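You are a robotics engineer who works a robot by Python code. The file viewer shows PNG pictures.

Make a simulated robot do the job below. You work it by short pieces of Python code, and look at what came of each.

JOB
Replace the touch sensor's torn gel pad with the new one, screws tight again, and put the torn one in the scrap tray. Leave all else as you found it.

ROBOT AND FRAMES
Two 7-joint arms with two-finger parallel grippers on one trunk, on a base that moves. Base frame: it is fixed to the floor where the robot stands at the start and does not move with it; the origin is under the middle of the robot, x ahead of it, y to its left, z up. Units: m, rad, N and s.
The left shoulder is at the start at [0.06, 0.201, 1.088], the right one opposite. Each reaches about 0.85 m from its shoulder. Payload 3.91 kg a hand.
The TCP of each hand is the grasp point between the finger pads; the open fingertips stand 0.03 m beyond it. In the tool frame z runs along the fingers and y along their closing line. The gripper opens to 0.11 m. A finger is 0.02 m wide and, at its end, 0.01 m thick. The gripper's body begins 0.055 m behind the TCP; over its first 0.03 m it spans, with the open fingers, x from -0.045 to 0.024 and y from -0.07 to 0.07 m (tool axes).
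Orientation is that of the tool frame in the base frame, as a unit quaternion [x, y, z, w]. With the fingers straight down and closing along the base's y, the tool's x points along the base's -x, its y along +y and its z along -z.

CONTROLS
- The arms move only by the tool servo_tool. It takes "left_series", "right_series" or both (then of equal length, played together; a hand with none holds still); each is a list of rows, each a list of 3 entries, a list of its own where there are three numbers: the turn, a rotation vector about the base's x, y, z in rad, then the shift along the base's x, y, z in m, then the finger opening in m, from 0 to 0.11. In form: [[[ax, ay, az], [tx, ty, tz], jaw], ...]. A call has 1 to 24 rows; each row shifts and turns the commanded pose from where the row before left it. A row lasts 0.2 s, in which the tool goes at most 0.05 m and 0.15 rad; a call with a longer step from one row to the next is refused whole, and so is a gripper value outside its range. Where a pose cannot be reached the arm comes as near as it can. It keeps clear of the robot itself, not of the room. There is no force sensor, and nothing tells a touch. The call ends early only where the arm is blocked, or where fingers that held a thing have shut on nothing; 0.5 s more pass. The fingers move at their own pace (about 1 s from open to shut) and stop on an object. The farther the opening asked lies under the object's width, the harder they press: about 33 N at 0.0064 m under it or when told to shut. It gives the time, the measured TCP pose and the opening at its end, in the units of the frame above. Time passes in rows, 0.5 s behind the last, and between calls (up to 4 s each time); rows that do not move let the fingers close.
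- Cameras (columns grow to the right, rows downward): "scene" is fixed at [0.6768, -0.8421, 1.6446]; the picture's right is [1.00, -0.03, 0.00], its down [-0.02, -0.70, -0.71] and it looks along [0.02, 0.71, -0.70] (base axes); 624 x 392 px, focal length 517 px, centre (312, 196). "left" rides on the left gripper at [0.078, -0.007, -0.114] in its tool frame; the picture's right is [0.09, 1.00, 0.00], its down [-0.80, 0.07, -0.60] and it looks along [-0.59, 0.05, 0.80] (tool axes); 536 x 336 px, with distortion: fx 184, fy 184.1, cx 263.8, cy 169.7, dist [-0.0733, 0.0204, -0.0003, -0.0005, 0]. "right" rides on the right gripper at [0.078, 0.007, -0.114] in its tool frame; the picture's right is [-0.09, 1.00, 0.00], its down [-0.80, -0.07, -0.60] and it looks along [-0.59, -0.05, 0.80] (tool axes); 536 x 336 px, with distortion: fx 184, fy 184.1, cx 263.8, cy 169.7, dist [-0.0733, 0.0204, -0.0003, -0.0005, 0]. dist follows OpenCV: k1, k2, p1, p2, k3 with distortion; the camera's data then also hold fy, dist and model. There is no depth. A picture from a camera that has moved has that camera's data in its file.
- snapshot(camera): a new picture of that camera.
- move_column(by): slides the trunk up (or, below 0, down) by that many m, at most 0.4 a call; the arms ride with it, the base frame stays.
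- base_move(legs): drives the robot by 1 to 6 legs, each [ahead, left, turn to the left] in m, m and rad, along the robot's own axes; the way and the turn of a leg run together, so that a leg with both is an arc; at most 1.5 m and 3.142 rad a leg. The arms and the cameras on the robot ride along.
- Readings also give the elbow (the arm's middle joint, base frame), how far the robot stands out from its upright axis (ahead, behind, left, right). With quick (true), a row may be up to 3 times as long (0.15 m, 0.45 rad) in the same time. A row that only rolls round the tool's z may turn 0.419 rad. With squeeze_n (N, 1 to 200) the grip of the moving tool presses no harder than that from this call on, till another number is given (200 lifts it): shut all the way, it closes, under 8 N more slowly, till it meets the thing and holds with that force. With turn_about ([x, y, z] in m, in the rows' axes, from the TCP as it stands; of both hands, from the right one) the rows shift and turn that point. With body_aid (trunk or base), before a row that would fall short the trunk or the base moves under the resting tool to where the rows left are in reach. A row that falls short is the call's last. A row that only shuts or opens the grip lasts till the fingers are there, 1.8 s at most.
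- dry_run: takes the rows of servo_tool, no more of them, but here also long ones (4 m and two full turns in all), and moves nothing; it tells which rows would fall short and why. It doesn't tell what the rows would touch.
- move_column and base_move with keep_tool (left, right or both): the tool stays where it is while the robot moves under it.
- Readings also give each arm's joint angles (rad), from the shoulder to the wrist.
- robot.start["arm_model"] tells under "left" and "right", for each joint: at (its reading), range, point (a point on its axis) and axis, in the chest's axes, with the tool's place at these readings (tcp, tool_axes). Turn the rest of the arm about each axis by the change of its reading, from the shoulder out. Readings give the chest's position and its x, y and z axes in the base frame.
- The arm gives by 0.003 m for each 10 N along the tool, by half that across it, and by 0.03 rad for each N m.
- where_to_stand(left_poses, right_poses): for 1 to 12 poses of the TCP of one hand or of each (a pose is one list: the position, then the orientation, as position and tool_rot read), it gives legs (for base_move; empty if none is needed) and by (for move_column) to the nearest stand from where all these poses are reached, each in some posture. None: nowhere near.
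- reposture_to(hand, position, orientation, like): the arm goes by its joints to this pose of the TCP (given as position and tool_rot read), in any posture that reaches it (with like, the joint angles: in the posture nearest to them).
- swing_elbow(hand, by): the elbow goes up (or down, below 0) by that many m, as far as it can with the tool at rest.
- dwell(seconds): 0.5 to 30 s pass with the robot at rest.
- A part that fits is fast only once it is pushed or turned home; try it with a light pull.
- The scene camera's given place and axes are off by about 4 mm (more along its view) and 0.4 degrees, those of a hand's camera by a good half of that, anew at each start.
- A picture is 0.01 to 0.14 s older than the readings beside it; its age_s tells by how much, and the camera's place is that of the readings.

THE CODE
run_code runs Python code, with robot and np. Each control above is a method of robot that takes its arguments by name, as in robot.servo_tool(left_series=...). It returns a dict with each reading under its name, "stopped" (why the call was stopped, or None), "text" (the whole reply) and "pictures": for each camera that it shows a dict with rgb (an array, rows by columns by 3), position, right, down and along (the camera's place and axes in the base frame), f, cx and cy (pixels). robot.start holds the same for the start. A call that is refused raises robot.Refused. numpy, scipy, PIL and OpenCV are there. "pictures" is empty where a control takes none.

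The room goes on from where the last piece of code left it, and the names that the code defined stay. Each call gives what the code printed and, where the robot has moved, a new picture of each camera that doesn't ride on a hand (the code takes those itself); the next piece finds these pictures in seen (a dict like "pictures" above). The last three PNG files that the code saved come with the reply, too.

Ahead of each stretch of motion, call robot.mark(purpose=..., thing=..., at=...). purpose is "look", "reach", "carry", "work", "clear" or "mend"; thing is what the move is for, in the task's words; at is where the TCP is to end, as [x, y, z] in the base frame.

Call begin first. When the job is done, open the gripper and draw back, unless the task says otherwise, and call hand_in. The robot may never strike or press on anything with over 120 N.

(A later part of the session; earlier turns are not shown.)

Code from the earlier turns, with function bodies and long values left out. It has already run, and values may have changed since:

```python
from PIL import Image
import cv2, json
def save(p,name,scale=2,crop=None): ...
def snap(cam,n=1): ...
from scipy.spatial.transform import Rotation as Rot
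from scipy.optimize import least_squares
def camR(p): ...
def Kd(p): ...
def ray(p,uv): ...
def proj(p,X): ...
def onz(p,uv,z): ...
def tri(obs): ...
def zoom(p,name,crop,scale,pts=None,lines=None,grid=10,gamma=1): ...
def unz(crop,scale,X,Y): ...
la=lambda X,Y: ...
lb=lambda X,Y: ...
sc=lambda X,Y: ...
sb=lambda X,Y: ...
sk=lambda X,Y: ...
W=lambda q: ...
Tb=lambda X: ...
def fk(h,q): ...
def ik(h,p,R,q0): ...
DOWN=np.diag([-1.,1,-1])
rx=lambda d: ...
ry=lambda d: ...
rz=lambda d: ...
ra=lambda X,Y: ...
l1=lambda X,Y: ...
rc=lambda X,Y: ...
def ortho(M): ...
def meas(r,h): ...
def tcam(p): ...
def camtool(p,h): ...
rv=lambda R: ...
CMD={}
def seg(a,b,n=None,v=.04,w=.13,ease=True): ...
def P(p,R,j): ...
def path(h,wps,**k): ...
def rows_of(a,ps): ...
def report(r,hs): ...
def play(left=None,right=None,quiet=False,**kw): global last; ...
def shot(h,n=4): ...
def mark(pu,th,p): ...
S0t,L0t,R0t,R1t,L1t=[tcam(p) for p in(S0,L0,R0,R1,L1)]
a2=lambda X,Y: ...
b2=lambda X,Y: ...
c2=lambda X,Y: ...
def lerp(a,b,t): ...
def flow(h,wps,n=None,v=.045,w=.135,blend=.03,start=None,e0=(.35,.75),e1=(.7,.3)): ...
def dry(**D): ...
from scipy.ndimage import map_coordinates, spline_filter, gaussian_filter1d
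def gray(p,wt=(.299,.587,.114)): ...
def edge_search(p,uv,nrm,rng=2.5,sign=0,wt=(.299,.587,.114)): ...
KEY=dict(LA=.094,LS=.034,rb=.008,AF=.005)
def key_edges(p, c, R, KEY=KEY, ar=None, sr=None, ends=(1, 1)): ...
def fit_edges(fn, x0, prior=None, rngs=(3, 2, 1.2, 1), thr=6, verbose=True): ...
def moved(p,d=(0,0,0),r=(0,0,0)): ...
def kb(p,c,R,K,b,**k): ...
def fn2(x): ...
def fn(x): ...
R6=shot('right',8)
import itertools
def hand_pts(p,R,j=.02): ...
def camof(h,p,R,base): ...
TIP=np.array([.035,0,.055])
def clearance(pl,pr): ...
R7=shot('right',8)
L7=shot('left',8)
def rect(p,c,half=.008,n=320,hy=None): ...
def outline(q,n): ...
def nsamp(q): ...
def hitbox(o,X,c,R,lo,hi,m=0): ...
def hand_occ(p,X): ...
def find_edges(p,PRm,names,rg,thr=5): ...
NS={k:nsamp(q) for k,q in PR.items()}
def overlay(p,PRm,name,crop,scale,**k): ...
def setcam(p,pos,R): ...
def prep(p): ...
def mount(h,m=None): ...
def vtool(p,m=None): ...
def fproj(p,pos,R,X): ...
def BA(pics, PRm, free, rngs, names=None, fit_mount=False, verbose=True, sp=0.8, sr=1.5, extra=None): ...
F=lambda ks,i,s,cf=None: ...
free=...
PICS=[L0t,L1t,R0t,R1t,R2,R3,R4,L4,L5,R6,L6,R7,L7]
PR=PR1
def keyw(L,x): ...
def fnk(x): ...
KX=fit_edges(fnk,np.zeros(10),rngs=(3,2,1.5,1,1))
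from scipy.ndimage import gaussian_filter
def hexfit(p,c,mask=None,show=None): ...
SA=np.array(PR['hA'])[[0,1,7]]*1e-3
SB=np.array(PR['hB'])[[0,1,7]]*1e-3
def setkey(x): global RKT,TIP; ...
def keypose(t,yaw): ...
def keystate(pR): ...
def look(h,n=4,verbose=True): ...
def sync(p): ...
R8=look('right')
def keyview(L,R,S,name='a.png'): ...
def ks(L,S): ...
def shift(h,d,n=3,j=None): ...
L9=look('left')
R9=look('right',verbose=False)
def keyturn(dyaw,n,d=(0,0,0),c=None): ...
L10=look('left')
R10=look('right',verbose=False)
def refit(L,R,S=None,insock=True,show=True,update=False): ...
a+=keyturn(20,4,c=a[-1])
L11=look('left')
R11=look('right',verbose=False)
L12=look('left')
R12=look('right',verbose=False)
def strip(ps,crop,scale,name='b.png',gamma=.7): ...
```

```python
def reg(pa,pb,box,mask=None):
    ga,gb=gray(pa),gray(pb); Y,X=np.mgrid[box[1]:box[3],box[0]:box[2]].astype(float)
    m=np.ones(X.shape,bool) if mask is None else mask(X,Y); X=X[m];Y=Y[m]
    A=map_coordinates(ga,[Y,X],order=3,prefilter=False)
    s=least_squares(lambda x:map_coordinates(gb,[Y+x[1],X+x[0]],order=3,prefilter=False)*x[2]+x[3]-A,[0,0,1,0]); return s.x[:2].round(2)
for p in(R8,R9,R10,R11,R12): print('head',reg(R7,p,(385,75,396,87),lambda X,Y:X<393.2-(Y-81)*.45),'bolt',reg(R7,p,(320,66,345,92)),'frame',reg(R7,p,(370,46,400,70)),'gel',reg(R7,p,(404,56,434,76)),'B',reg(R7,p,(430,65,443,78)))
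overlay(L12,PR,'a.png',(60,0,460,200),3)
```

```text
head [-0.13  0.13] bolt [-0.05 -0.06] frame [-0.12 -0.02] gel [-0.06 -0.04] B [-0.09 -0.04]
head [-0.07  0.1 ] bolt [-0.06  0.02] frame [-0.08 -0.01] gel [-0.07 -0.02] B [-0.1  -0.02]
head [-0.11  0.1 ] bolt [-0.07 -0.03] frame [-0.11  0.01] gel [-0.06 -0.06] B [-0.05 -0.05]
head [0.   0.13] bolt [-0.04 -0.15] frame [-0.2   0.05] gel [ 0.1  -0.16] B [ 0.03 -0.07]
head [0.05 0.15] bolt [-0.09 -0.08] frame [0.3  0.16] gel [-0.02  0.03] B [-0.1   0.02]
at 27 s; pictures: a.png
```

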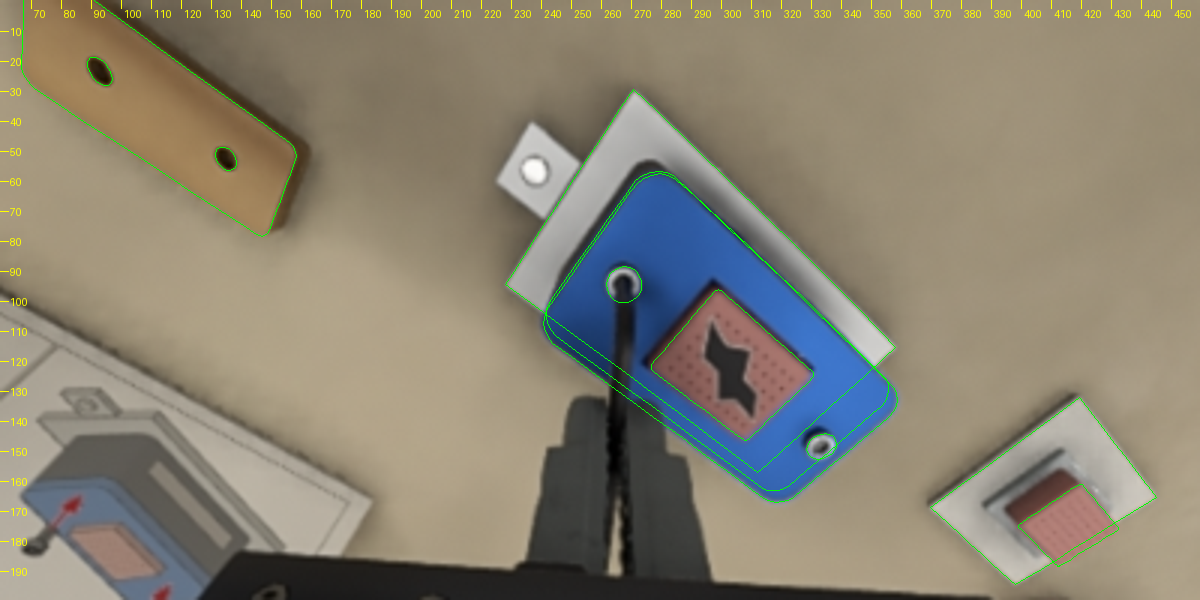

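```python
L12b=look('left'); ks(L12b,SA); R12b=look('right'); x=refit(L12b,R12b,SA,show=True)
print(reg(L12,L12b,(80,10,145,65)), reg(L7,L12b,(235,150,300,200)))
for k,ix,q,n,w in L12b['E']:
    if len(ix): print(k,len(ix),np.median(np.abs(((proj(L12b,outline(PR[k],NS[k])[0][ix])-q)*n).sum(1))).round(2))
```

```text
left 436 mad 0.16 dx [  0.2   1.6  -0.2  -1.2   0.7 -14.3] tool-cmd [1.98 1.29 0.02] [ -8.4   0.2 -14.4]
tip-S [ 0.29  0.54 -3.11] yaw 32.24 tilt [0.14 0.21]
right 306 mad 0.12 dx [ 0.3 -0.   0.4 -0.3  0.3 -1. ] tool-cmd [-1.73 -0.8  -0.17] [ 1.1 -1.7  0.2]
key in hand [ 1.72 -0.07 -3.73  0.32  2.   -0.54] change [ 0.58 -0.51 -0.75  1.    1.56 -0.84] tip-S [ 0.07 -0.2  -2.35] yaw 33.1
[-0. -0.] [0.18 0.31]
frame 87 0.22
plate 93 0.16
gel 41 0.64
hA 1 0.11
hB 12 0.19
holder 55 0.07
h1 16 0.11
h2 12 0.09
card 71 0.13
new 48 0.24
at 27 s; pictures: b.png
```

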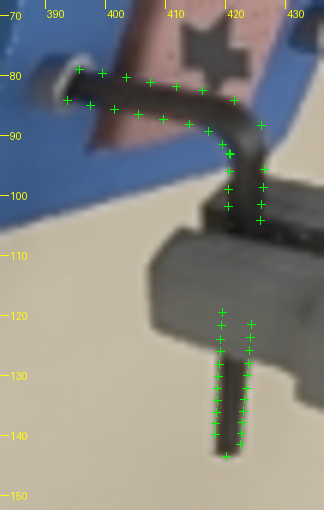

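```python
r=play(left=keyturn(92,12,(-.0002,-.0003,.0007)))
L13=look('left'); ks(L13,SA); R13=look('right',verbose=False); keyview(L13,R13,SA); x=refit(L13,R13,SA,show=True)
hA=lambda p:reg(R7,p,(385,75,396,87),lambda X,Y:X<393.2-(Y-81)*.45)-reg(R7,p,(320,66,345,92))
print(hA(R13))
```

```text
left t 29.5 cmd [-0.0203 -0.0158  0.9651] err mm [ 3.2 -0.2  0.4] mrad [-2. -8. -4.] open 0.0038 q [-1.1   1.07 -0.69  1.43  0.35  1.03  2.61] 
left 247 mad 0.09 dx [-1.2  2.7  0.7  2.9  0.7 -0.4] tool-cmd [1.35 1.9  0.79] [-0.8 -7.6 -0.7]
tip-S [ 0.12  0.79 -1.63] yaw 125.03 tilt [-0.17  0.19]
key in hand [ 1.9   1.21 -3.91 -1.7   2.31  0.59] change [ 0.75  0.76 -0.94 -1.02  1.87  0.29] tip-S [-0.07 -0.28 -0.7 ] yaw 124.7
[0.27 0.05]
at 30 s; pictures: scene, a.png, b.png
```

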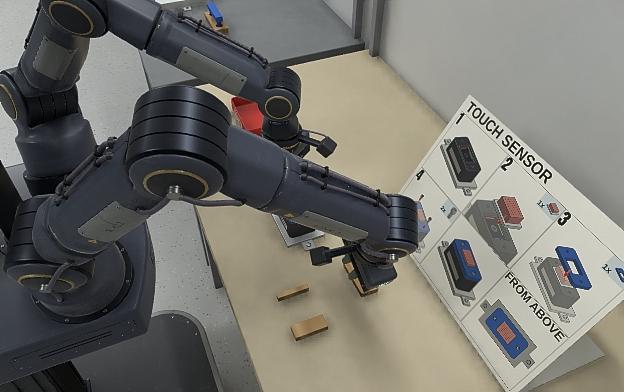

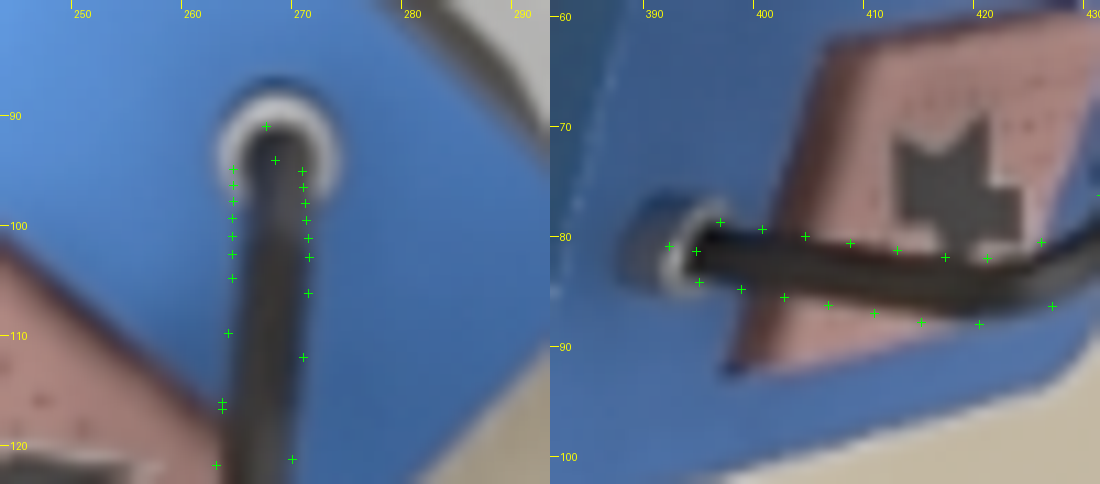

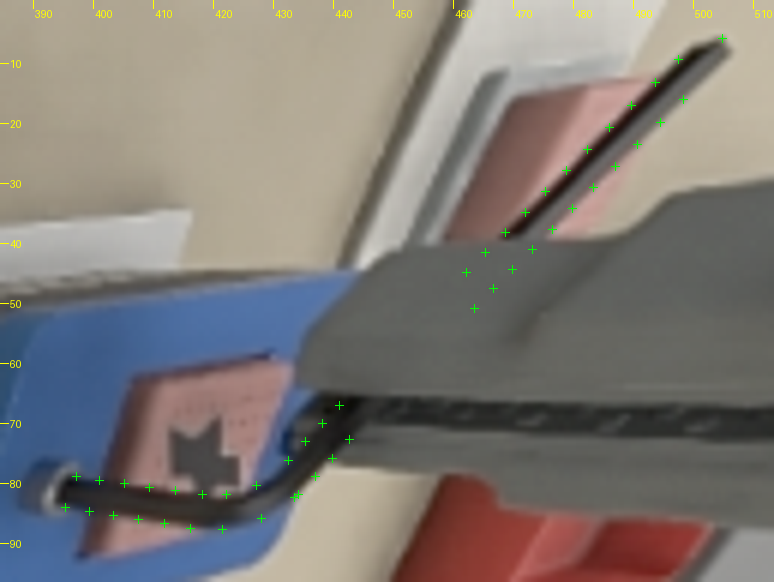

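```python
Image.fromarray(np.hstack([rect(p,SB,n=240) for p in(L10,L11,L12b,L13,R6)])).save('a.png')
print([proj(p,SB)[0].round() for p in(L10,L11,L12b,L13)])
def hexcost(p,c,mask=None,depth=3.,af=None,angs=range(0,60,5),verbose=True):
    u0=proj(p,c)[0]; h=10; x0,y0=int(round(u0[0]))-h,int(round(u0[1]))-h; n=2*h+1; ss=4
    g=(np.arange(n*ss)+.5)/ss-.5
    Jm=np.array([(proj(p,c+d)[0]-u0) for d in([1e-3,0,0],[0,1e-3,0])]).T; Ji=np.linalg.inv(Jm)
    U=np.stack(np.meshgrid(g+x0-u0[0],g+y0-u0[1]),-1)@Ji.T; w=c-p['position']; w=w[:2]/-w[2]
    Up=U.reshape(n,ss,n,ss,2).mean((1,3)); I=p['rgb'][y0:y0+n,x0:x0+n].astype(float)@[.299,.587,.114]
    m=np.hypot(*Up.transpose(2,0,1))<6
    if mask is not None: m&=mask(*np.meshgrid(np.arange(n)+x0,np.arange(n)+y0))
    sm=lambda z:np.clip(.5+z/.25,0,1)
    def res(x,ang):
        V=U-x[:2]; r=np.hypot(V[...,0],V[...,1]); a_=x[2] if af is None else af/2
        Nn=np.array([[np.cos(a),np.sin(a)] for a in np.radians(ang+30+np.arange(0,360,60))]); D=a_-V@Nn.T; k=Nn@w
        hole=sm(D.min(-1)); floor=sm((D-np.maximum(k,0)*depth).min(-1)); wall=hole-floor; top=sm(x[3]-r)
        tt=np.clip(-(V@w)/(w@w),0,6); side=np.clip(sm(x[3]-np.linalg.norm(V+tt[...,None]*w,axis=-1))-top,0,1)
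        lat=V@np.array([-w[1],w[0]])/np.linalg.norm(w); bg=1-top-side; ring=top-hole
        Bs=[floor,floor*V[...,0],floor*V[...,1],wall,wall*lat,ring,ring*V[...,0],ring*V[...,1],side,side*lat,bg,bg*V[...,0],bg*V[...,1]]
        A=np.stack(Bs,-1); A=gaussian_filter(A,(abs(x[4])*ss,abs(x[4])*ss,0)).reshape(n,ss,n,ss,-1).mean((1,3)); A=A+x[5]*(A-gaussian_filter(A,(1.2,1.2,0)))
        B=A[m]; return B@np.linalg.lstsq(B,I[m],rcond=None)[0]-I[m]
    x=[0,0,2.8,4.9,.6,.3]; cs=[];xs=[]
    for a in angs:
        s=least_squares(res,x,args=(a,),max_nfev=10,diff_step=None); x=s.x; cs.append(2*s.cost/m.sum()); xs.append(x)
    cs=np.array(cs); z=-(np.log(cs)*np.exp(6j*np.radians(list(angs)))).mean()
    if verbose: print(np.sqrt(cs).round(1),'corner',(np.degrees(np.angle(z))/6%60).round(1),'str',abs(z).round(2),xs[cs.argmin()].round(2))
    return z
for p in(L10,L11,L12b,R6,L1t): hexcost(p,SB)
hexcost(L7,SA,mask=lambda X,Y:~((np.hypot(X-268,Y-94.3)<4.4))); hexcost(R7,SA); hexcost(L1t,SA)
```

```text
[array([358.,   8.]), array([370.,  54.]), array([333., 148.]), array([216., 158.])]
Traceback (most recent call last):
  File "code36", line 28, in <module>
    for p in(L10,L11,L12b,R6,L1t): hexcost(p,SB)
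                                   ~~~~~~~^^^^^^
  File "code36", line 24, in hexcost
    s=least_squares(res,x,args=(a,),max_nfev=10,diff_step=None); x=s.x; cs.append(2*s.cost/m.sum()); xs.append(x)
  File "code36", line 21, in res
    B=A[m]; return B@np.linalg.lstsq(B,I[m],rcond=None)[0]-I[m]
                                       ~^^^
IndexError: boolean index did not match indexed array along axis 0; size of axis is 0 but size of corresponding boolean axis is 21
at 30 s; pictures: a.png
```

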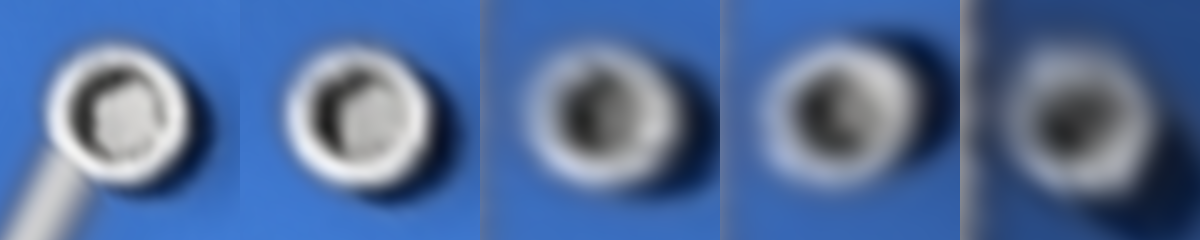

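```python
Image.fromarray(np.hstack([rect(p,SB,half=.006,n=600) for p in(L10,L11)])).save('a.png')
for p in(L10,L11): w=SB-p['position']; print(w[:2]/-w[2])
hexcost(L11,SB)
```

```text
[0.1938 0.3551]
[0.2368 0.4368]
[ 9.1  9.3  9.5  9.8 10.  10.   9.9  9.6  9.2  8.8  8.5  8.6] corner 51.8 str 0.08 [ 0.24  0.25  2.59  4.79  0.93 68.1 ]
at 30 s; pictures: a.png
```

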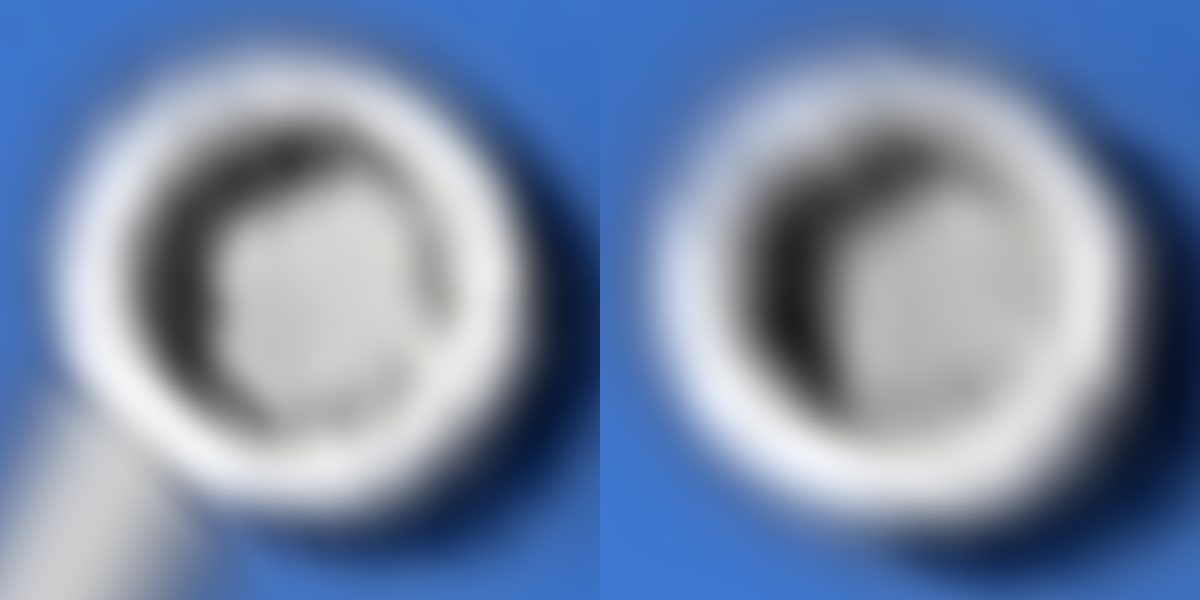

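```python
KX[:6]=[1.9,.45,-3.9,-.7,2.2,.3]
def keytravel(t1,yaw1,yaw0,lift=.012,n=22):
    # straight up out of the socket, then an arch to t1 while the wrist winds from yaw0 to yaw1
    c=CMD['left']; out=[P(c[0]+[0,0,.003],c[1],0),P(c[0]+[0,0,.008],c[1],0)]
    t0,y0,_=keystate(out[-1]); y0+=360*round((yaw0-y0)/360); dR=rv(out[-1][1]@keypose(t0,y0)[1].T)
    for s in np.arange(1,n+1)/n:
        e=min(1,s/.9); e=e*e*(3-2*e); t=t0+(np.array(t1)-t0)*np.array([e,e,s]); t[2]+=lift*np.sin(np.pi*s)
        R=Rot.from_rotvec(dR*(1-s)).as_matrix()@keypose(t,y0+(yaw1-y0)*s)[1]; out.append(P(t-R@TIP,R,0))
    return out
setkey(KX)
a=keytravel(SB+[-.001,-.0005,.004],-60,125)
mark('carry','hex key',a[-1][0])
r=play(left=a)
L14=look('left'); ks(L14,SB); R14=look('right',verbose=False); keyview(L14,R14,SB); x=refit(L14,R14,SB,insock=True)
```

```text
left t 35.0 cmd [0.0189 0.0113 0.9719] err mm [4.4 1.2 3.1] mrad [-2.  7. -2.] open 0.0038 q [-0.55  0.93  0.07  1.37 -0.36  1.05 -0.24] 
left 195 mad 0.11 dx [-0.7  0.1 -0.2 -0.4  1.9  0. ] tool-cmd [3.52 0.82 1.89] [ 1.1  8.4 -3. ]
tip-S [2.17 0.43 6.07] yaw -60.17 tilt [ 0.48 -0.07]
key in hand [ 2.16  1.04 -2.61 -1.62  1.24  0.04] change [ 0.26  0.59  1.29 -0.92 -0.96 -0.26] tip-S [2.55 0.9  4.76] yaw -59.9
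at 35 s; pictures: scene, a.png, b.png
```

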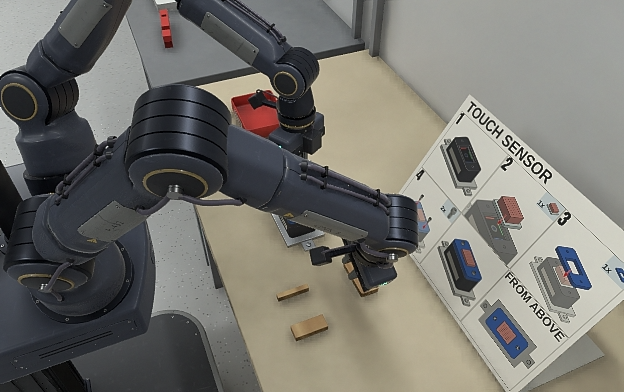

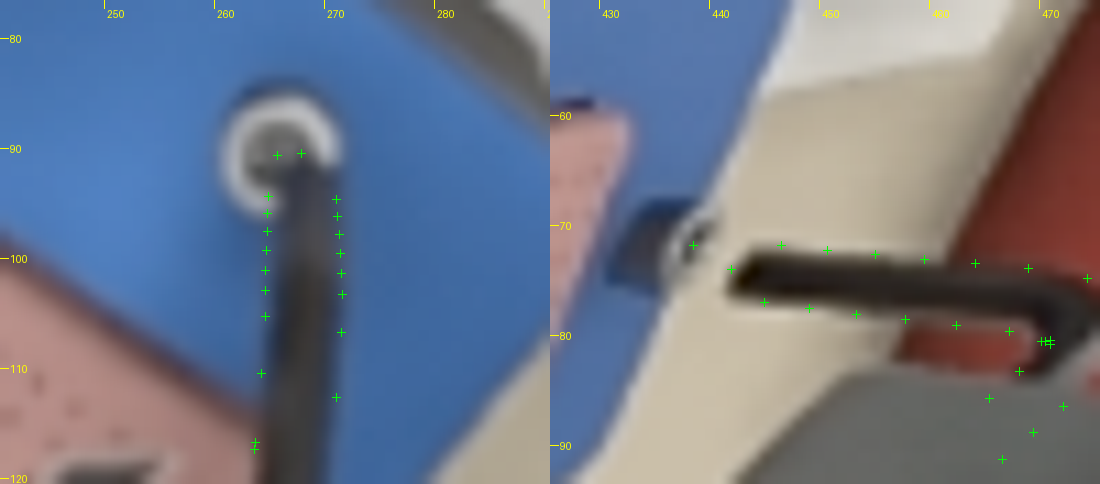

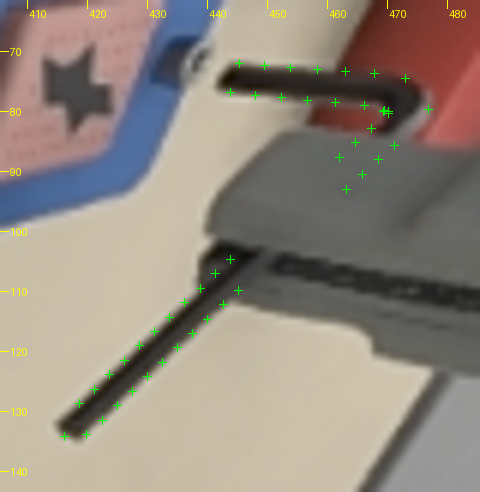

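```python
x=refit(L14,R14,SB,insock=False,show=False,update=True)
sync(L14)
mark('work','screw',keypose(SB-[0,0,.003],-56)[0])
a=path('left',[keypose(SB+[0,0,.0015],-62)],n=2)+[keypose(SB+[0,0,0],-61),keypose(SB-[0,0,.0015],-59),keypose(SB-[0,0,.0028],-56)]
r=play(left=a)
L15=look('left'); ks(L15,SB); R15=look('right',verbose=False); keyview(L15,R15,SB); x=refit(L15,R15,SB,show=False)
```

```text
key in hand [ 2.23  1.05 -2.8  -1.65  1.4   0.02] change [ 0.33  0.6   1.1  -0.95 -0.8  -0.28] tip-S [2.52 0.98 4.95] yaw -59.9
left t 36.4 cmd [0.0226 0.0123 0.9657] err mm [-1.1 -0.7 -1.2] mrad [ 1. -3. -4.] open 0.0038 q [-0.55  0.95  0.05  1.36 -0.35  1.04 -0.18] 
left 195 mad 0.21 dx [-0.2  0.8  0.7 -1.8  3.3 -2.4] tool-cmd [-0.37 -0.05 -0.98] [ 1.1 -1.  -5.2]
tip-S [-0.17  0.12 -3.77] yaw -56.3 tilt [-0.06 -0.06]
key in hand [ 1.53  1.28 -1.78 -1.74  0.66  0.48] change [-0.71  0.23  1.01 -0.09 -0.74  0.46] tip-S [ 0.41 -0.38 -4.77] yaw -56.7
at 36 s; pictures: scene, a.png
```

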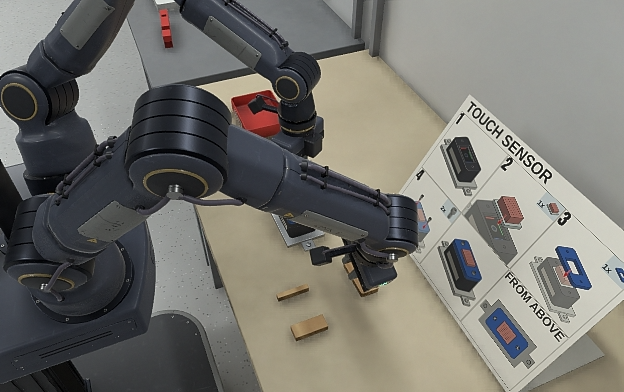

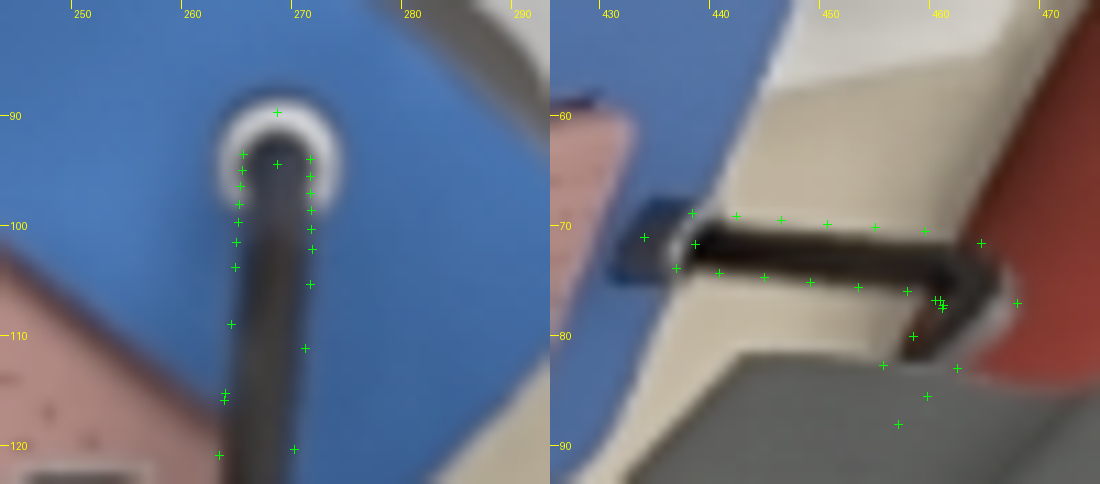

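```python
sync(L15)
for d in(11,8,8):
    r=play(left=keyturn(d,2))
    L=look('left',2); ks(L,SB); R=look('right',2,verbose=False); x=refit(L,R,SB,show=False)
keyview(L,R,SB)
```

```text
left t 37.1 cmd [0.0275 0.0167 0.9647] err mm [-0.8  0.1  0.7] mrad [-5. -4.  4.] open 0.0038 q [-0.57  0.94  0.01  1.37 -0.31  1.02 -0.03] 
left 240 mad 0.16 dx [-0.6  0.   0.1  0.5  0.8 -5.2] tool-cmd [-0.48  0.66  0.25] [-3.6 -3.3 -2.7]
tip-S [-0.4   0.65 -3.7 ] yaw -45.45 tilt [-0.23  0.14]
key in hand [ 1.01  1.34 -0.93 -1.61  0.33  0.48] change [-1.23  0.29  1.87  0.03 -1.06  0.46] tip-S [ 0.67 -0.1  -5.54] yaw -45.9
left t 37.9 cmd [0.0308 0.0205 0.9647] err mm [-0.   0.9  0.3] mrad [-4. -4.  2.] open 0.0038 q [-0.58  0.94 -0.03  1.37 -0.29  1.01  0.08] 
left 303 mad 0.14 dx [-0.5  0.4  0.2 -1.7  0.9 -3. ] tool-cmd [0.05 0.72 0.2 ] [-5.9 -2.3 -0.4]
tip-S [ 0.01  0.53 -3.76] yaw -37.32 tilt [-0.17  0.26]
key in hand [ 1.24  1.21 -0.62 -1.42 -0.28  0.65] change [-0.99  0.16  2.18  0.23 -1.67  0.63] tip-S [ 0.91 -0.03 -5.91] yaw -37.9
left t 38.8 cmd [0.0335 0.0247 0.9647] err mm [-0.9  0.4  0.2] mrad [-5. -8.  6.] open 0.0038 q [-0.6   0.94 -0.06  1.37 -0.26  1.    0.2 ] 
left 350 mad 0.13 dx [-0.4  0.5  0.3 -0.9  1.2 -4.1] tool-cmd [-0.27  0.94  0.18] [-5.1 -4.3  2.9]
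tip-S [-0.26  0.69 -3.81] yaw -29.13 tilt [-0.27  0.21]
key in hand [ 0.93  1.32 -0.52 -1.69 -0.23  0.51] change [-1.31  0.27  2.28 -0.04 -1.62  0.49] tip-S [ 1.04  0.2  -6.06] yaw -29.6
at 39 s; pictures: scene, a.png
```

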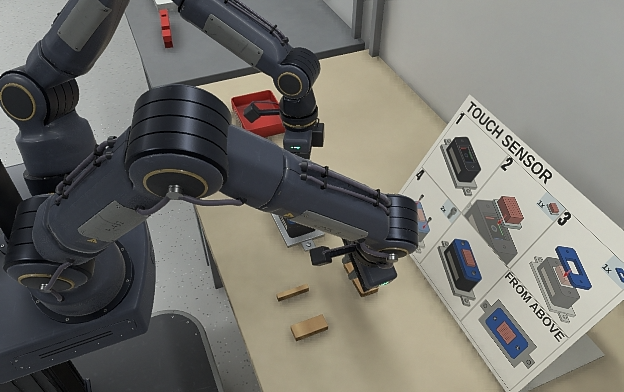

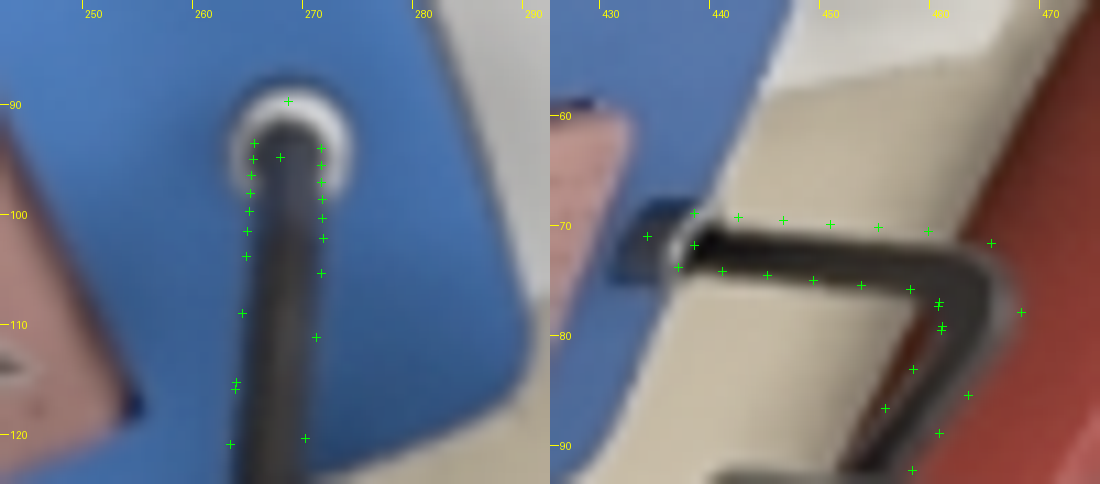

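```python
r=play(left=keyturn(154,19,(-.0002,-.0008,0)))
L16=look('left'); ks(L16,SB); R16=look('right',verbose=False); keyview(L16,R16,SB); x=refit(L16,R16,SB,show=False)
hB=lambda p:reg(R7,p,(428,66,440,78),lambda X,Y:X<437.6-(Y-72)*.45)-reg(R7,p,(404,56,434,76))
print([hB(p) for p in(R14,R15,R,R16)],hA(R14),hA(R16))
strip([R7,R14,R16],(382,60,446,94),7)
```

```text
left t 42.9 cmd [-0.0191  0.0705  0.9647] err mm [-0.1 -1.9  1.3] mrad [-11.  -6.  11.] open 0.0038 q [-1.07  0.95 -0.76  1.64  0.33  0.93  2.46] 
left 166 mad 0.24 dx [-1.6  2.4  0.4  0.5 -0.5 -4.6] tool-cmd [-0.96  0.5   0.91] [-8.9 -5.5  5.5]
tip-S [-0.87 -0.53 -2.48] yaw 125.02 tilt [-0.26  0.57]
key in hand [ 2.47  0.07 -2.65  0.14  1.76  0.01] change [ 0.23 -0.98  0.15  1.79  0.37 -0.01] tip-S [ 0.07 -0.16 -2.6 ] yaw 125.0
[array([0.18, 0.04]), array([0.21, 0.  ]), array([ 0.2 , -0.01]), array([ 0.38, -0.05])] [0.27 0.08] [0.24 0.04]
at 43 s; pictures: scene, a.png, b.png
```

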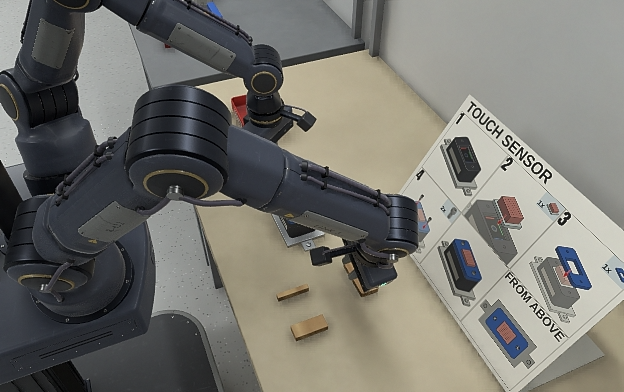

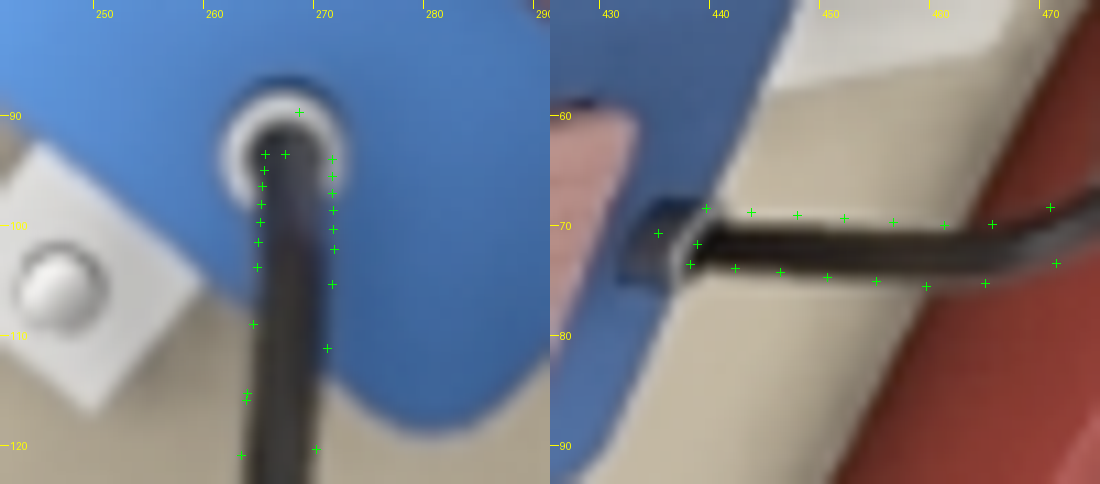

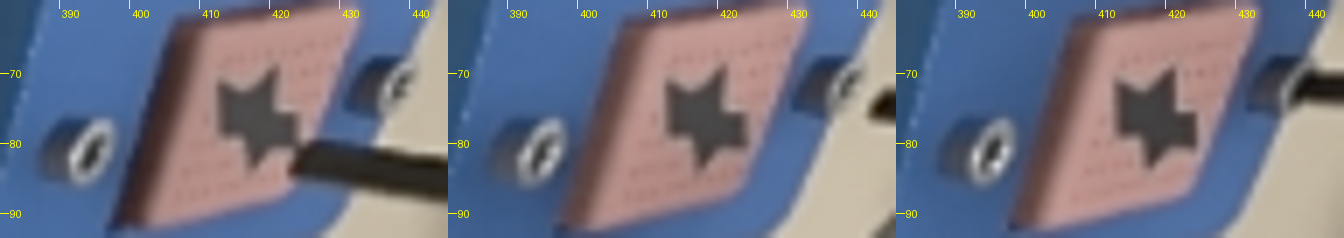

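```python
sync(L16); sync(R16)
WAIT_L=P((.03,.225,.955),rx(-25)@DOWN,0)
c=CMD['left']
pl=[P(c[0]+[0,0,.003],c[1],0),P(c[0]+[0,0,.009],c[1],0)]
pl+=flow('left',[P(c[0]+[.01,.04,.035],rz(-30)@c[1],0),WAIT_L],start=pl[-1],w=.145,e0=(.7,))
def hp(xy,z,yaw,j): return P([xy[0],xy[1],z],rz(yaw)@DOWN,j)
pr=[CMD['right']]*3+flow('right',[P((.018,-.14,.975),rx(12)@rz(-55)@DOWN,.018),hp(SA,.956,-120,.018)],w=.145)
n=max(len(pl),len(pr)); pl+=[pl[-1]]*(n-len(pl)); pr+=[pr[-1]]*(n-len(pr))
cl=clearance(pl,pr); print(n,cl); assert cl[0].min()>.04
print(dry(left=pl,right=pr)['every row is in reach'])
mark('reach','screw',[SA[0],SA[1],.9415])
r=play(left=pl,right=pr)
R17=look('right');L17=look('left')
overlay(R17,PR,'a.png',(170,40,370,200),5);zoom(L17,'b.png',(30,10,230,130),6,gamma=.7)
```

```text
20 [[0.147 0.149 0.155 0.159 0.162 0.162 0.16  0.159 0.145 0.138 0.139 0.148 0.15  0.142 0.14  0.137 0.134 0.132 0.128 0.125]
 [0.938 0.944 0.949 0.956 0.961 0.964 0.963 0.961 0.956 0.952 0.948 0.943 0.939 0.935 0.931 0.927 0.923 0.92  0.919 0.919]
 [0.905 0.905 0.905 0.907 0.91  0.915 0.92  0.925 0.93  0.934 0.936 0.937 0.937 0.935 0.934 0.932 0.93  0.928 0.927 0.926]]
DRY every row is in reach

left t 47.8 cmd [0.03  0.225 0.955] err mm [-0.1  0.7 -0.7] mrad [  1. -10.   8.] open 0.0038 q [ 0.02  0.63  0.02  1.7   0.1   0.8  -0.08] 
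right t 47.8 cmd [ 0.0019 -0.0439  0.956 ] err mm [0.5 0.7 0.5] mrad [ 1.  3. -0.] open 0.0182 q [-0.73  0.74 -0.7   1.76  0.14  0.83  2.16] 
right 221 mad 0.1 dx [-0.7  0.2 -0.   0.8 -1.1  0.4] tool-cmd [-0.42  1.56  1.44] [3.5 1.3 0.6]
left 376 mad 0.16 dx [-0.4 -0.7  0.  -2.2  1.   0.6] tool-cmd [-0.5  -0.19 -1.52] [ 0.9 -8.7  8.4]
at 48 s; pictures: scene, a.png, b.png
```

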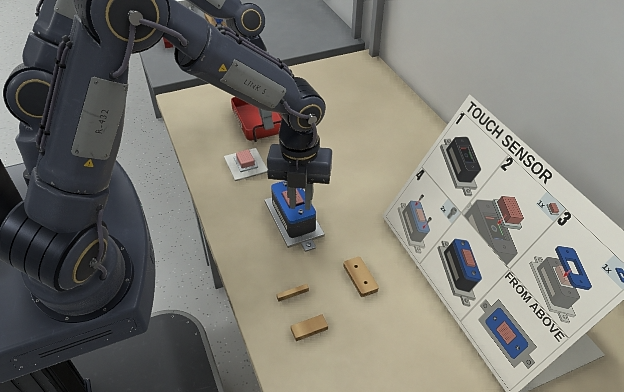

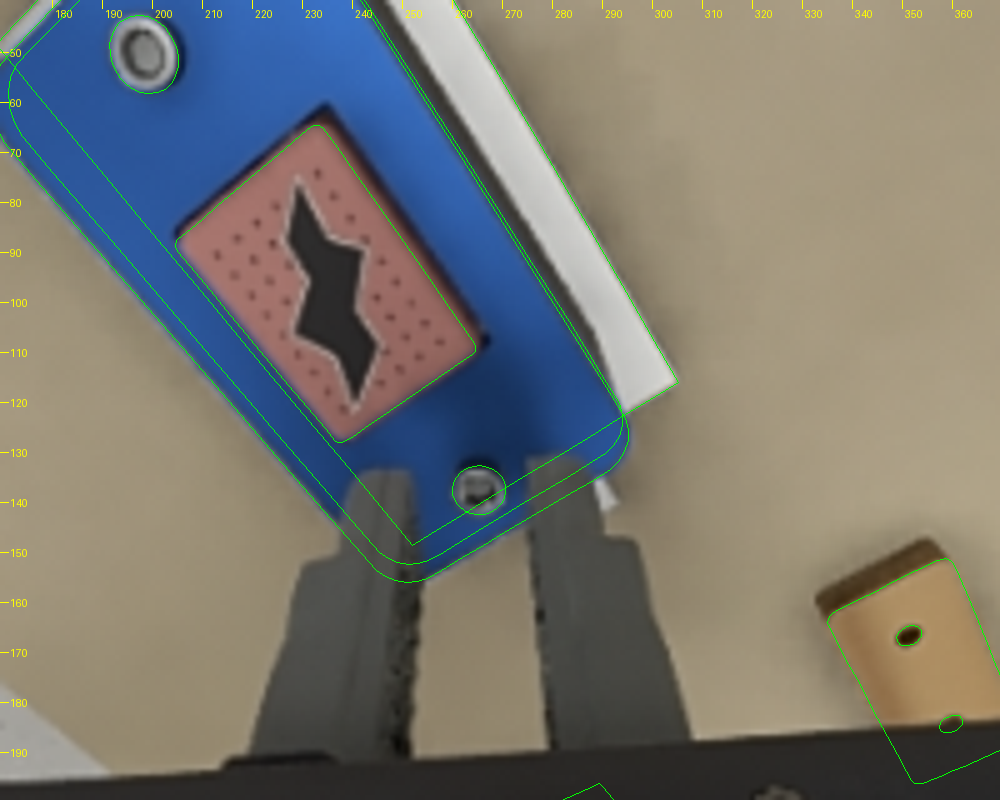

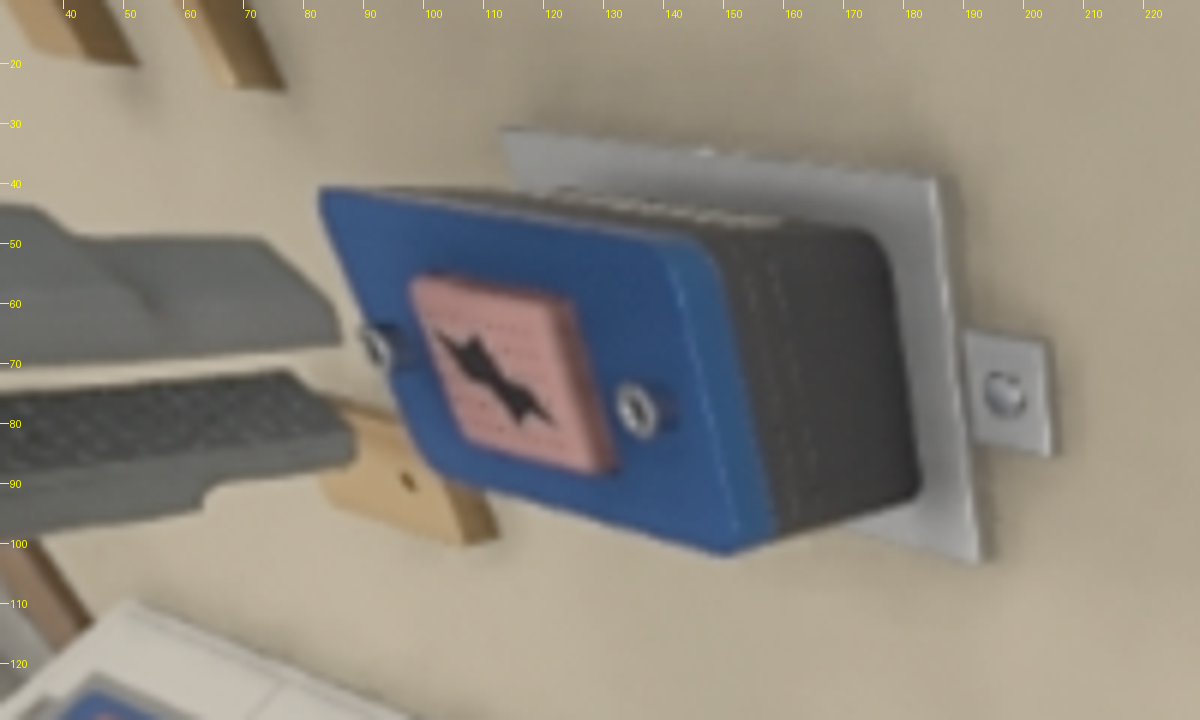

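```python
PR['hA'][7]+=.3;PR['hB'][7]+=.3
PICS=PICS+[L9,L10,L11,L13,L14,L16,R17,L17]
PR=BA(PICS,PR,free,(2,1.5,1,1),fit_mount=True,verbose=False,sp=.9,sr=2)
for k,q in PR.items(): print(k,np.round(q,2))
SA=np.array(PR['hA'])[[0,1,7]]*1e-3; SB=np.array(PR['hB'])[[0,1,7]]*1e-3
def fingers(pt,Rt,j,zt=.03):
    out=[]
    for s in(-1,1):
        y0,y1=s*j/2,s*(j/2+.01)
        out+=[pt+np.array(q)@Rt.T for q in([[.01,y0,zt],[-.01,y0,zt],[-.01,y1,zt],[.01,y1,zt],[.01,y0,zt]],[[.01,y0,zt],[.01,y0,0]],[[-.01,y0,zt],[-.01,y0,0]],[[.01,y1,zt],[.01,y1,0]],[[-.01,y1,zt],[-.01,y1,0]])]
    return out
pt,Rt=vtool(R17); print(pt,(SA-pt)@Rt)
zoom(L17,'a.png',(45,38,110,100),14,gamma=.7,lines=[proj(L17,q) for q in fingers(pt,Rt,.0182)])
zoom(R17,'b.png',(228,118,300,178),14,gamma=.7,lines=[proj(R17,q) for q in fingers(pt,Rt,.0182)])
```

```text
{'left': array([-1.4346,  0.1092,  0.1665, -0.0615, -1.0936,  3.2854]), 'right': array([-2.0822, -0.434 ,  0.874 ,  1.3436,  0.9957, -0.7969])} [0.3462 0.3368 0.5219 0.7758 0.8438 1.1911 0.4382 0.4575 0.5058 1.0711 1.1342 1.1984]
frame [  2.75  -1.75  -0.37  28.99  56.     8.38 902.   909.49]
body [  2.65  -1.68  -0.36  28.99  56.     8.38 857.   902.  ]
plate [  2.65  -1.68  -0.36  39.43  69.64   0.   851.   857.9 ]
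gel [  2.45  -1.71  -0.25  15.3   21.47   1.5  905.   914.63]
hA [  2.51 -44.59  -0.36   5.     5.     5.   910.   915.52]
hB [  2.79  41.23  -0.36   5.     5.     5.   910.   915.52]
holder [  61.35 -191.94   -0.36   18.     39.9     4.1   851.    862.76]
h1 [  61.51 -171.94   -0.36    3.47    3.47    3.47  862.    862.76]
h2 [  61.2  -211.94   -0.36    3.47    3.47    3.47  862.    862.76]
rest2 [ -69.14 -254.32   -0.36   29.69   12.99    0.    851.    862.4 ]
rest1 [ -66.6  -176.1    -0.36   27.65    4.77    0.    851.    862.4 ]
card [-35.93 198.56  -0.43  39.25  44.31   0.   854.   856.48]
new [-35.74 198.52  -0.52  15.68  21.65   1.5  861.   876.71]
[ 0.0025 -0.0429  0.9573] [-0.0015  0.0009  0.0418]
at 48 s; pictures: a.png, b.png
```

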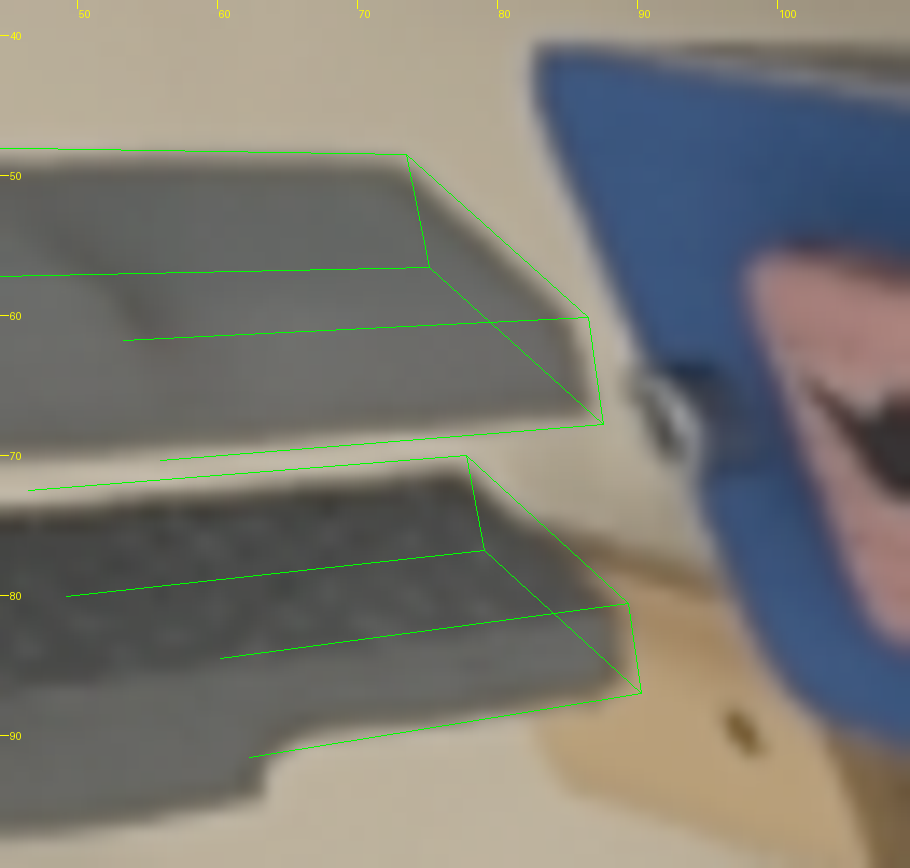

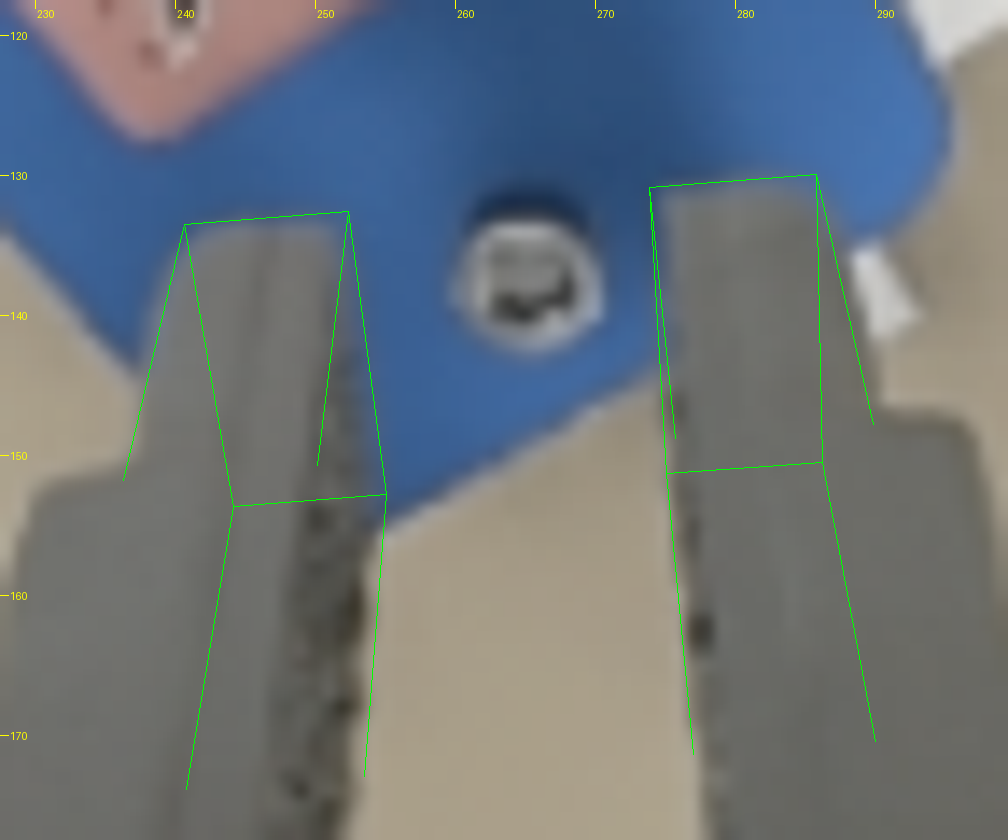

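```python
sync(R17)
r=play(right=path('right',[hp(SA,.9405,-160,.015)],n=6))
def where(R,S):
    pt,Rt=vtool(R); Q=Rt@DOWN.T; print('tool',pt,'S in tool',(((S-pt)@Rt)*1e3).round(2),'yaw',np.degrees(np.arctan2(Q[1,0],Q[0,0])).round(1),'tilt',np.degrees(Q[:2,2]).round(2))
def two(R,L,S,name='a.png',rc=(235,118,295,168),hw=30,sc=10):
    u=proj(L,S)[0].round().astype(int); H=rc[3]-rc[1]; y0=max(0,u[1]-H//2); x0=max(0,u[0]-hw)
    Image.fromarray(np.hstack([np.array(zoom(R,None,rc,sc,gamma=.7)),np.array(zoom(L,None,(x0,y0,x0+2*hw,y0+H),sc,gamma=.7))])).save(name)
R18=look('right');L18=look('left',verbose=False); where(R18,SA); two(R18,L18,SA)
```

```text
right t 49.5 cmd [ 0.0025 -0.0446  0.9405] err mm [ 0.1  1.4 -1.5] mrad [-2.  2. -0.] open 0.0151 q [-0.81  0.85 -0.85  1.78  0.36  0.81  2.69] 
right 339 mad 0.15 dx [ 0.6 -0.9  0.7  1.8  1.6 -0.5] tool-cmd [ 0.33  0.78 -0.12] [-0.2  2.8 -1. ]
tool [ 0.0028 -0.0438  0.9404] S in tool [-0.51  0.64 24.86] yaw -160.1 tilt [0.16 0.01]
at 49 s; pictures: scene, a.png
```

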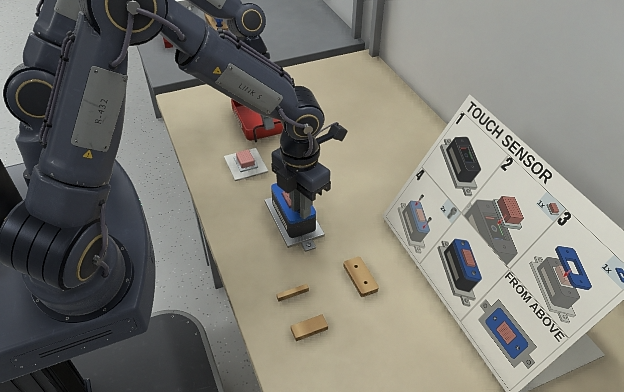

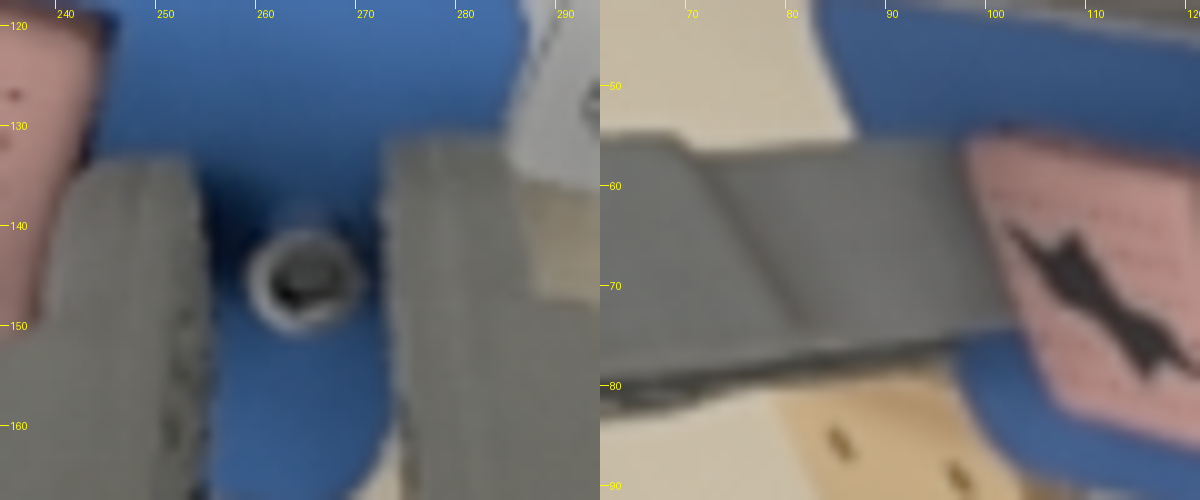

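```python
def roll(deg,c=None,h='right',step=23.5):
    c=c or CMD[h]; n=int(np.ceil(abs(deg)/step)); return [P(c[0],c[1]@rz(-deg*k/n),c[2]) for k in range(1,n+1)]
def jaw(j,c=None,h='right'):
    c=c or CMD[h]; return [P(c[0],c[1],j)]
sync(R18)
mark('work','screw',[SA[0],SA[1],.9405])
a=[hp(SA,.9405,-160,.015)]; a+=jaw(0,a[-1]); a+=roll(315,a[-1])
r=play(right=a,squeeze_n=20); print(r['right joints allow a turn about the tool\'s z of'] if 'right joints allow a turn about the tool\'s z of' in r else '')
R19=look('right');L19=look('left',verbose=False); where(R19,SA); two(R19,L19,SA)
```

```text
right t 53.9 cmd [ 0.0025 -0.0446  0.9405] err mm [ 0.9  0.6 -0.7] mrad [-1.  3. -1.] open 0.0089 q [ 0.11  0.7   0.44  1.78 -0.78  0.98 -1.92] 
[6.283, -1.222]
right 182 mad 0.13 dx [-0.7 -0.6  0.4  0.  -1.9  1.8] tool-cmd [-0.86  0.01  0.51] [-2.2  0.5  1.5]
tool [ 0.0016 -0.0446  0.941 ] S in tool [ 0.77 -0.41 25.49] yaw 155.1 tilt [0.03 0.12]
at 54 s; pictures: scene, a.png
```

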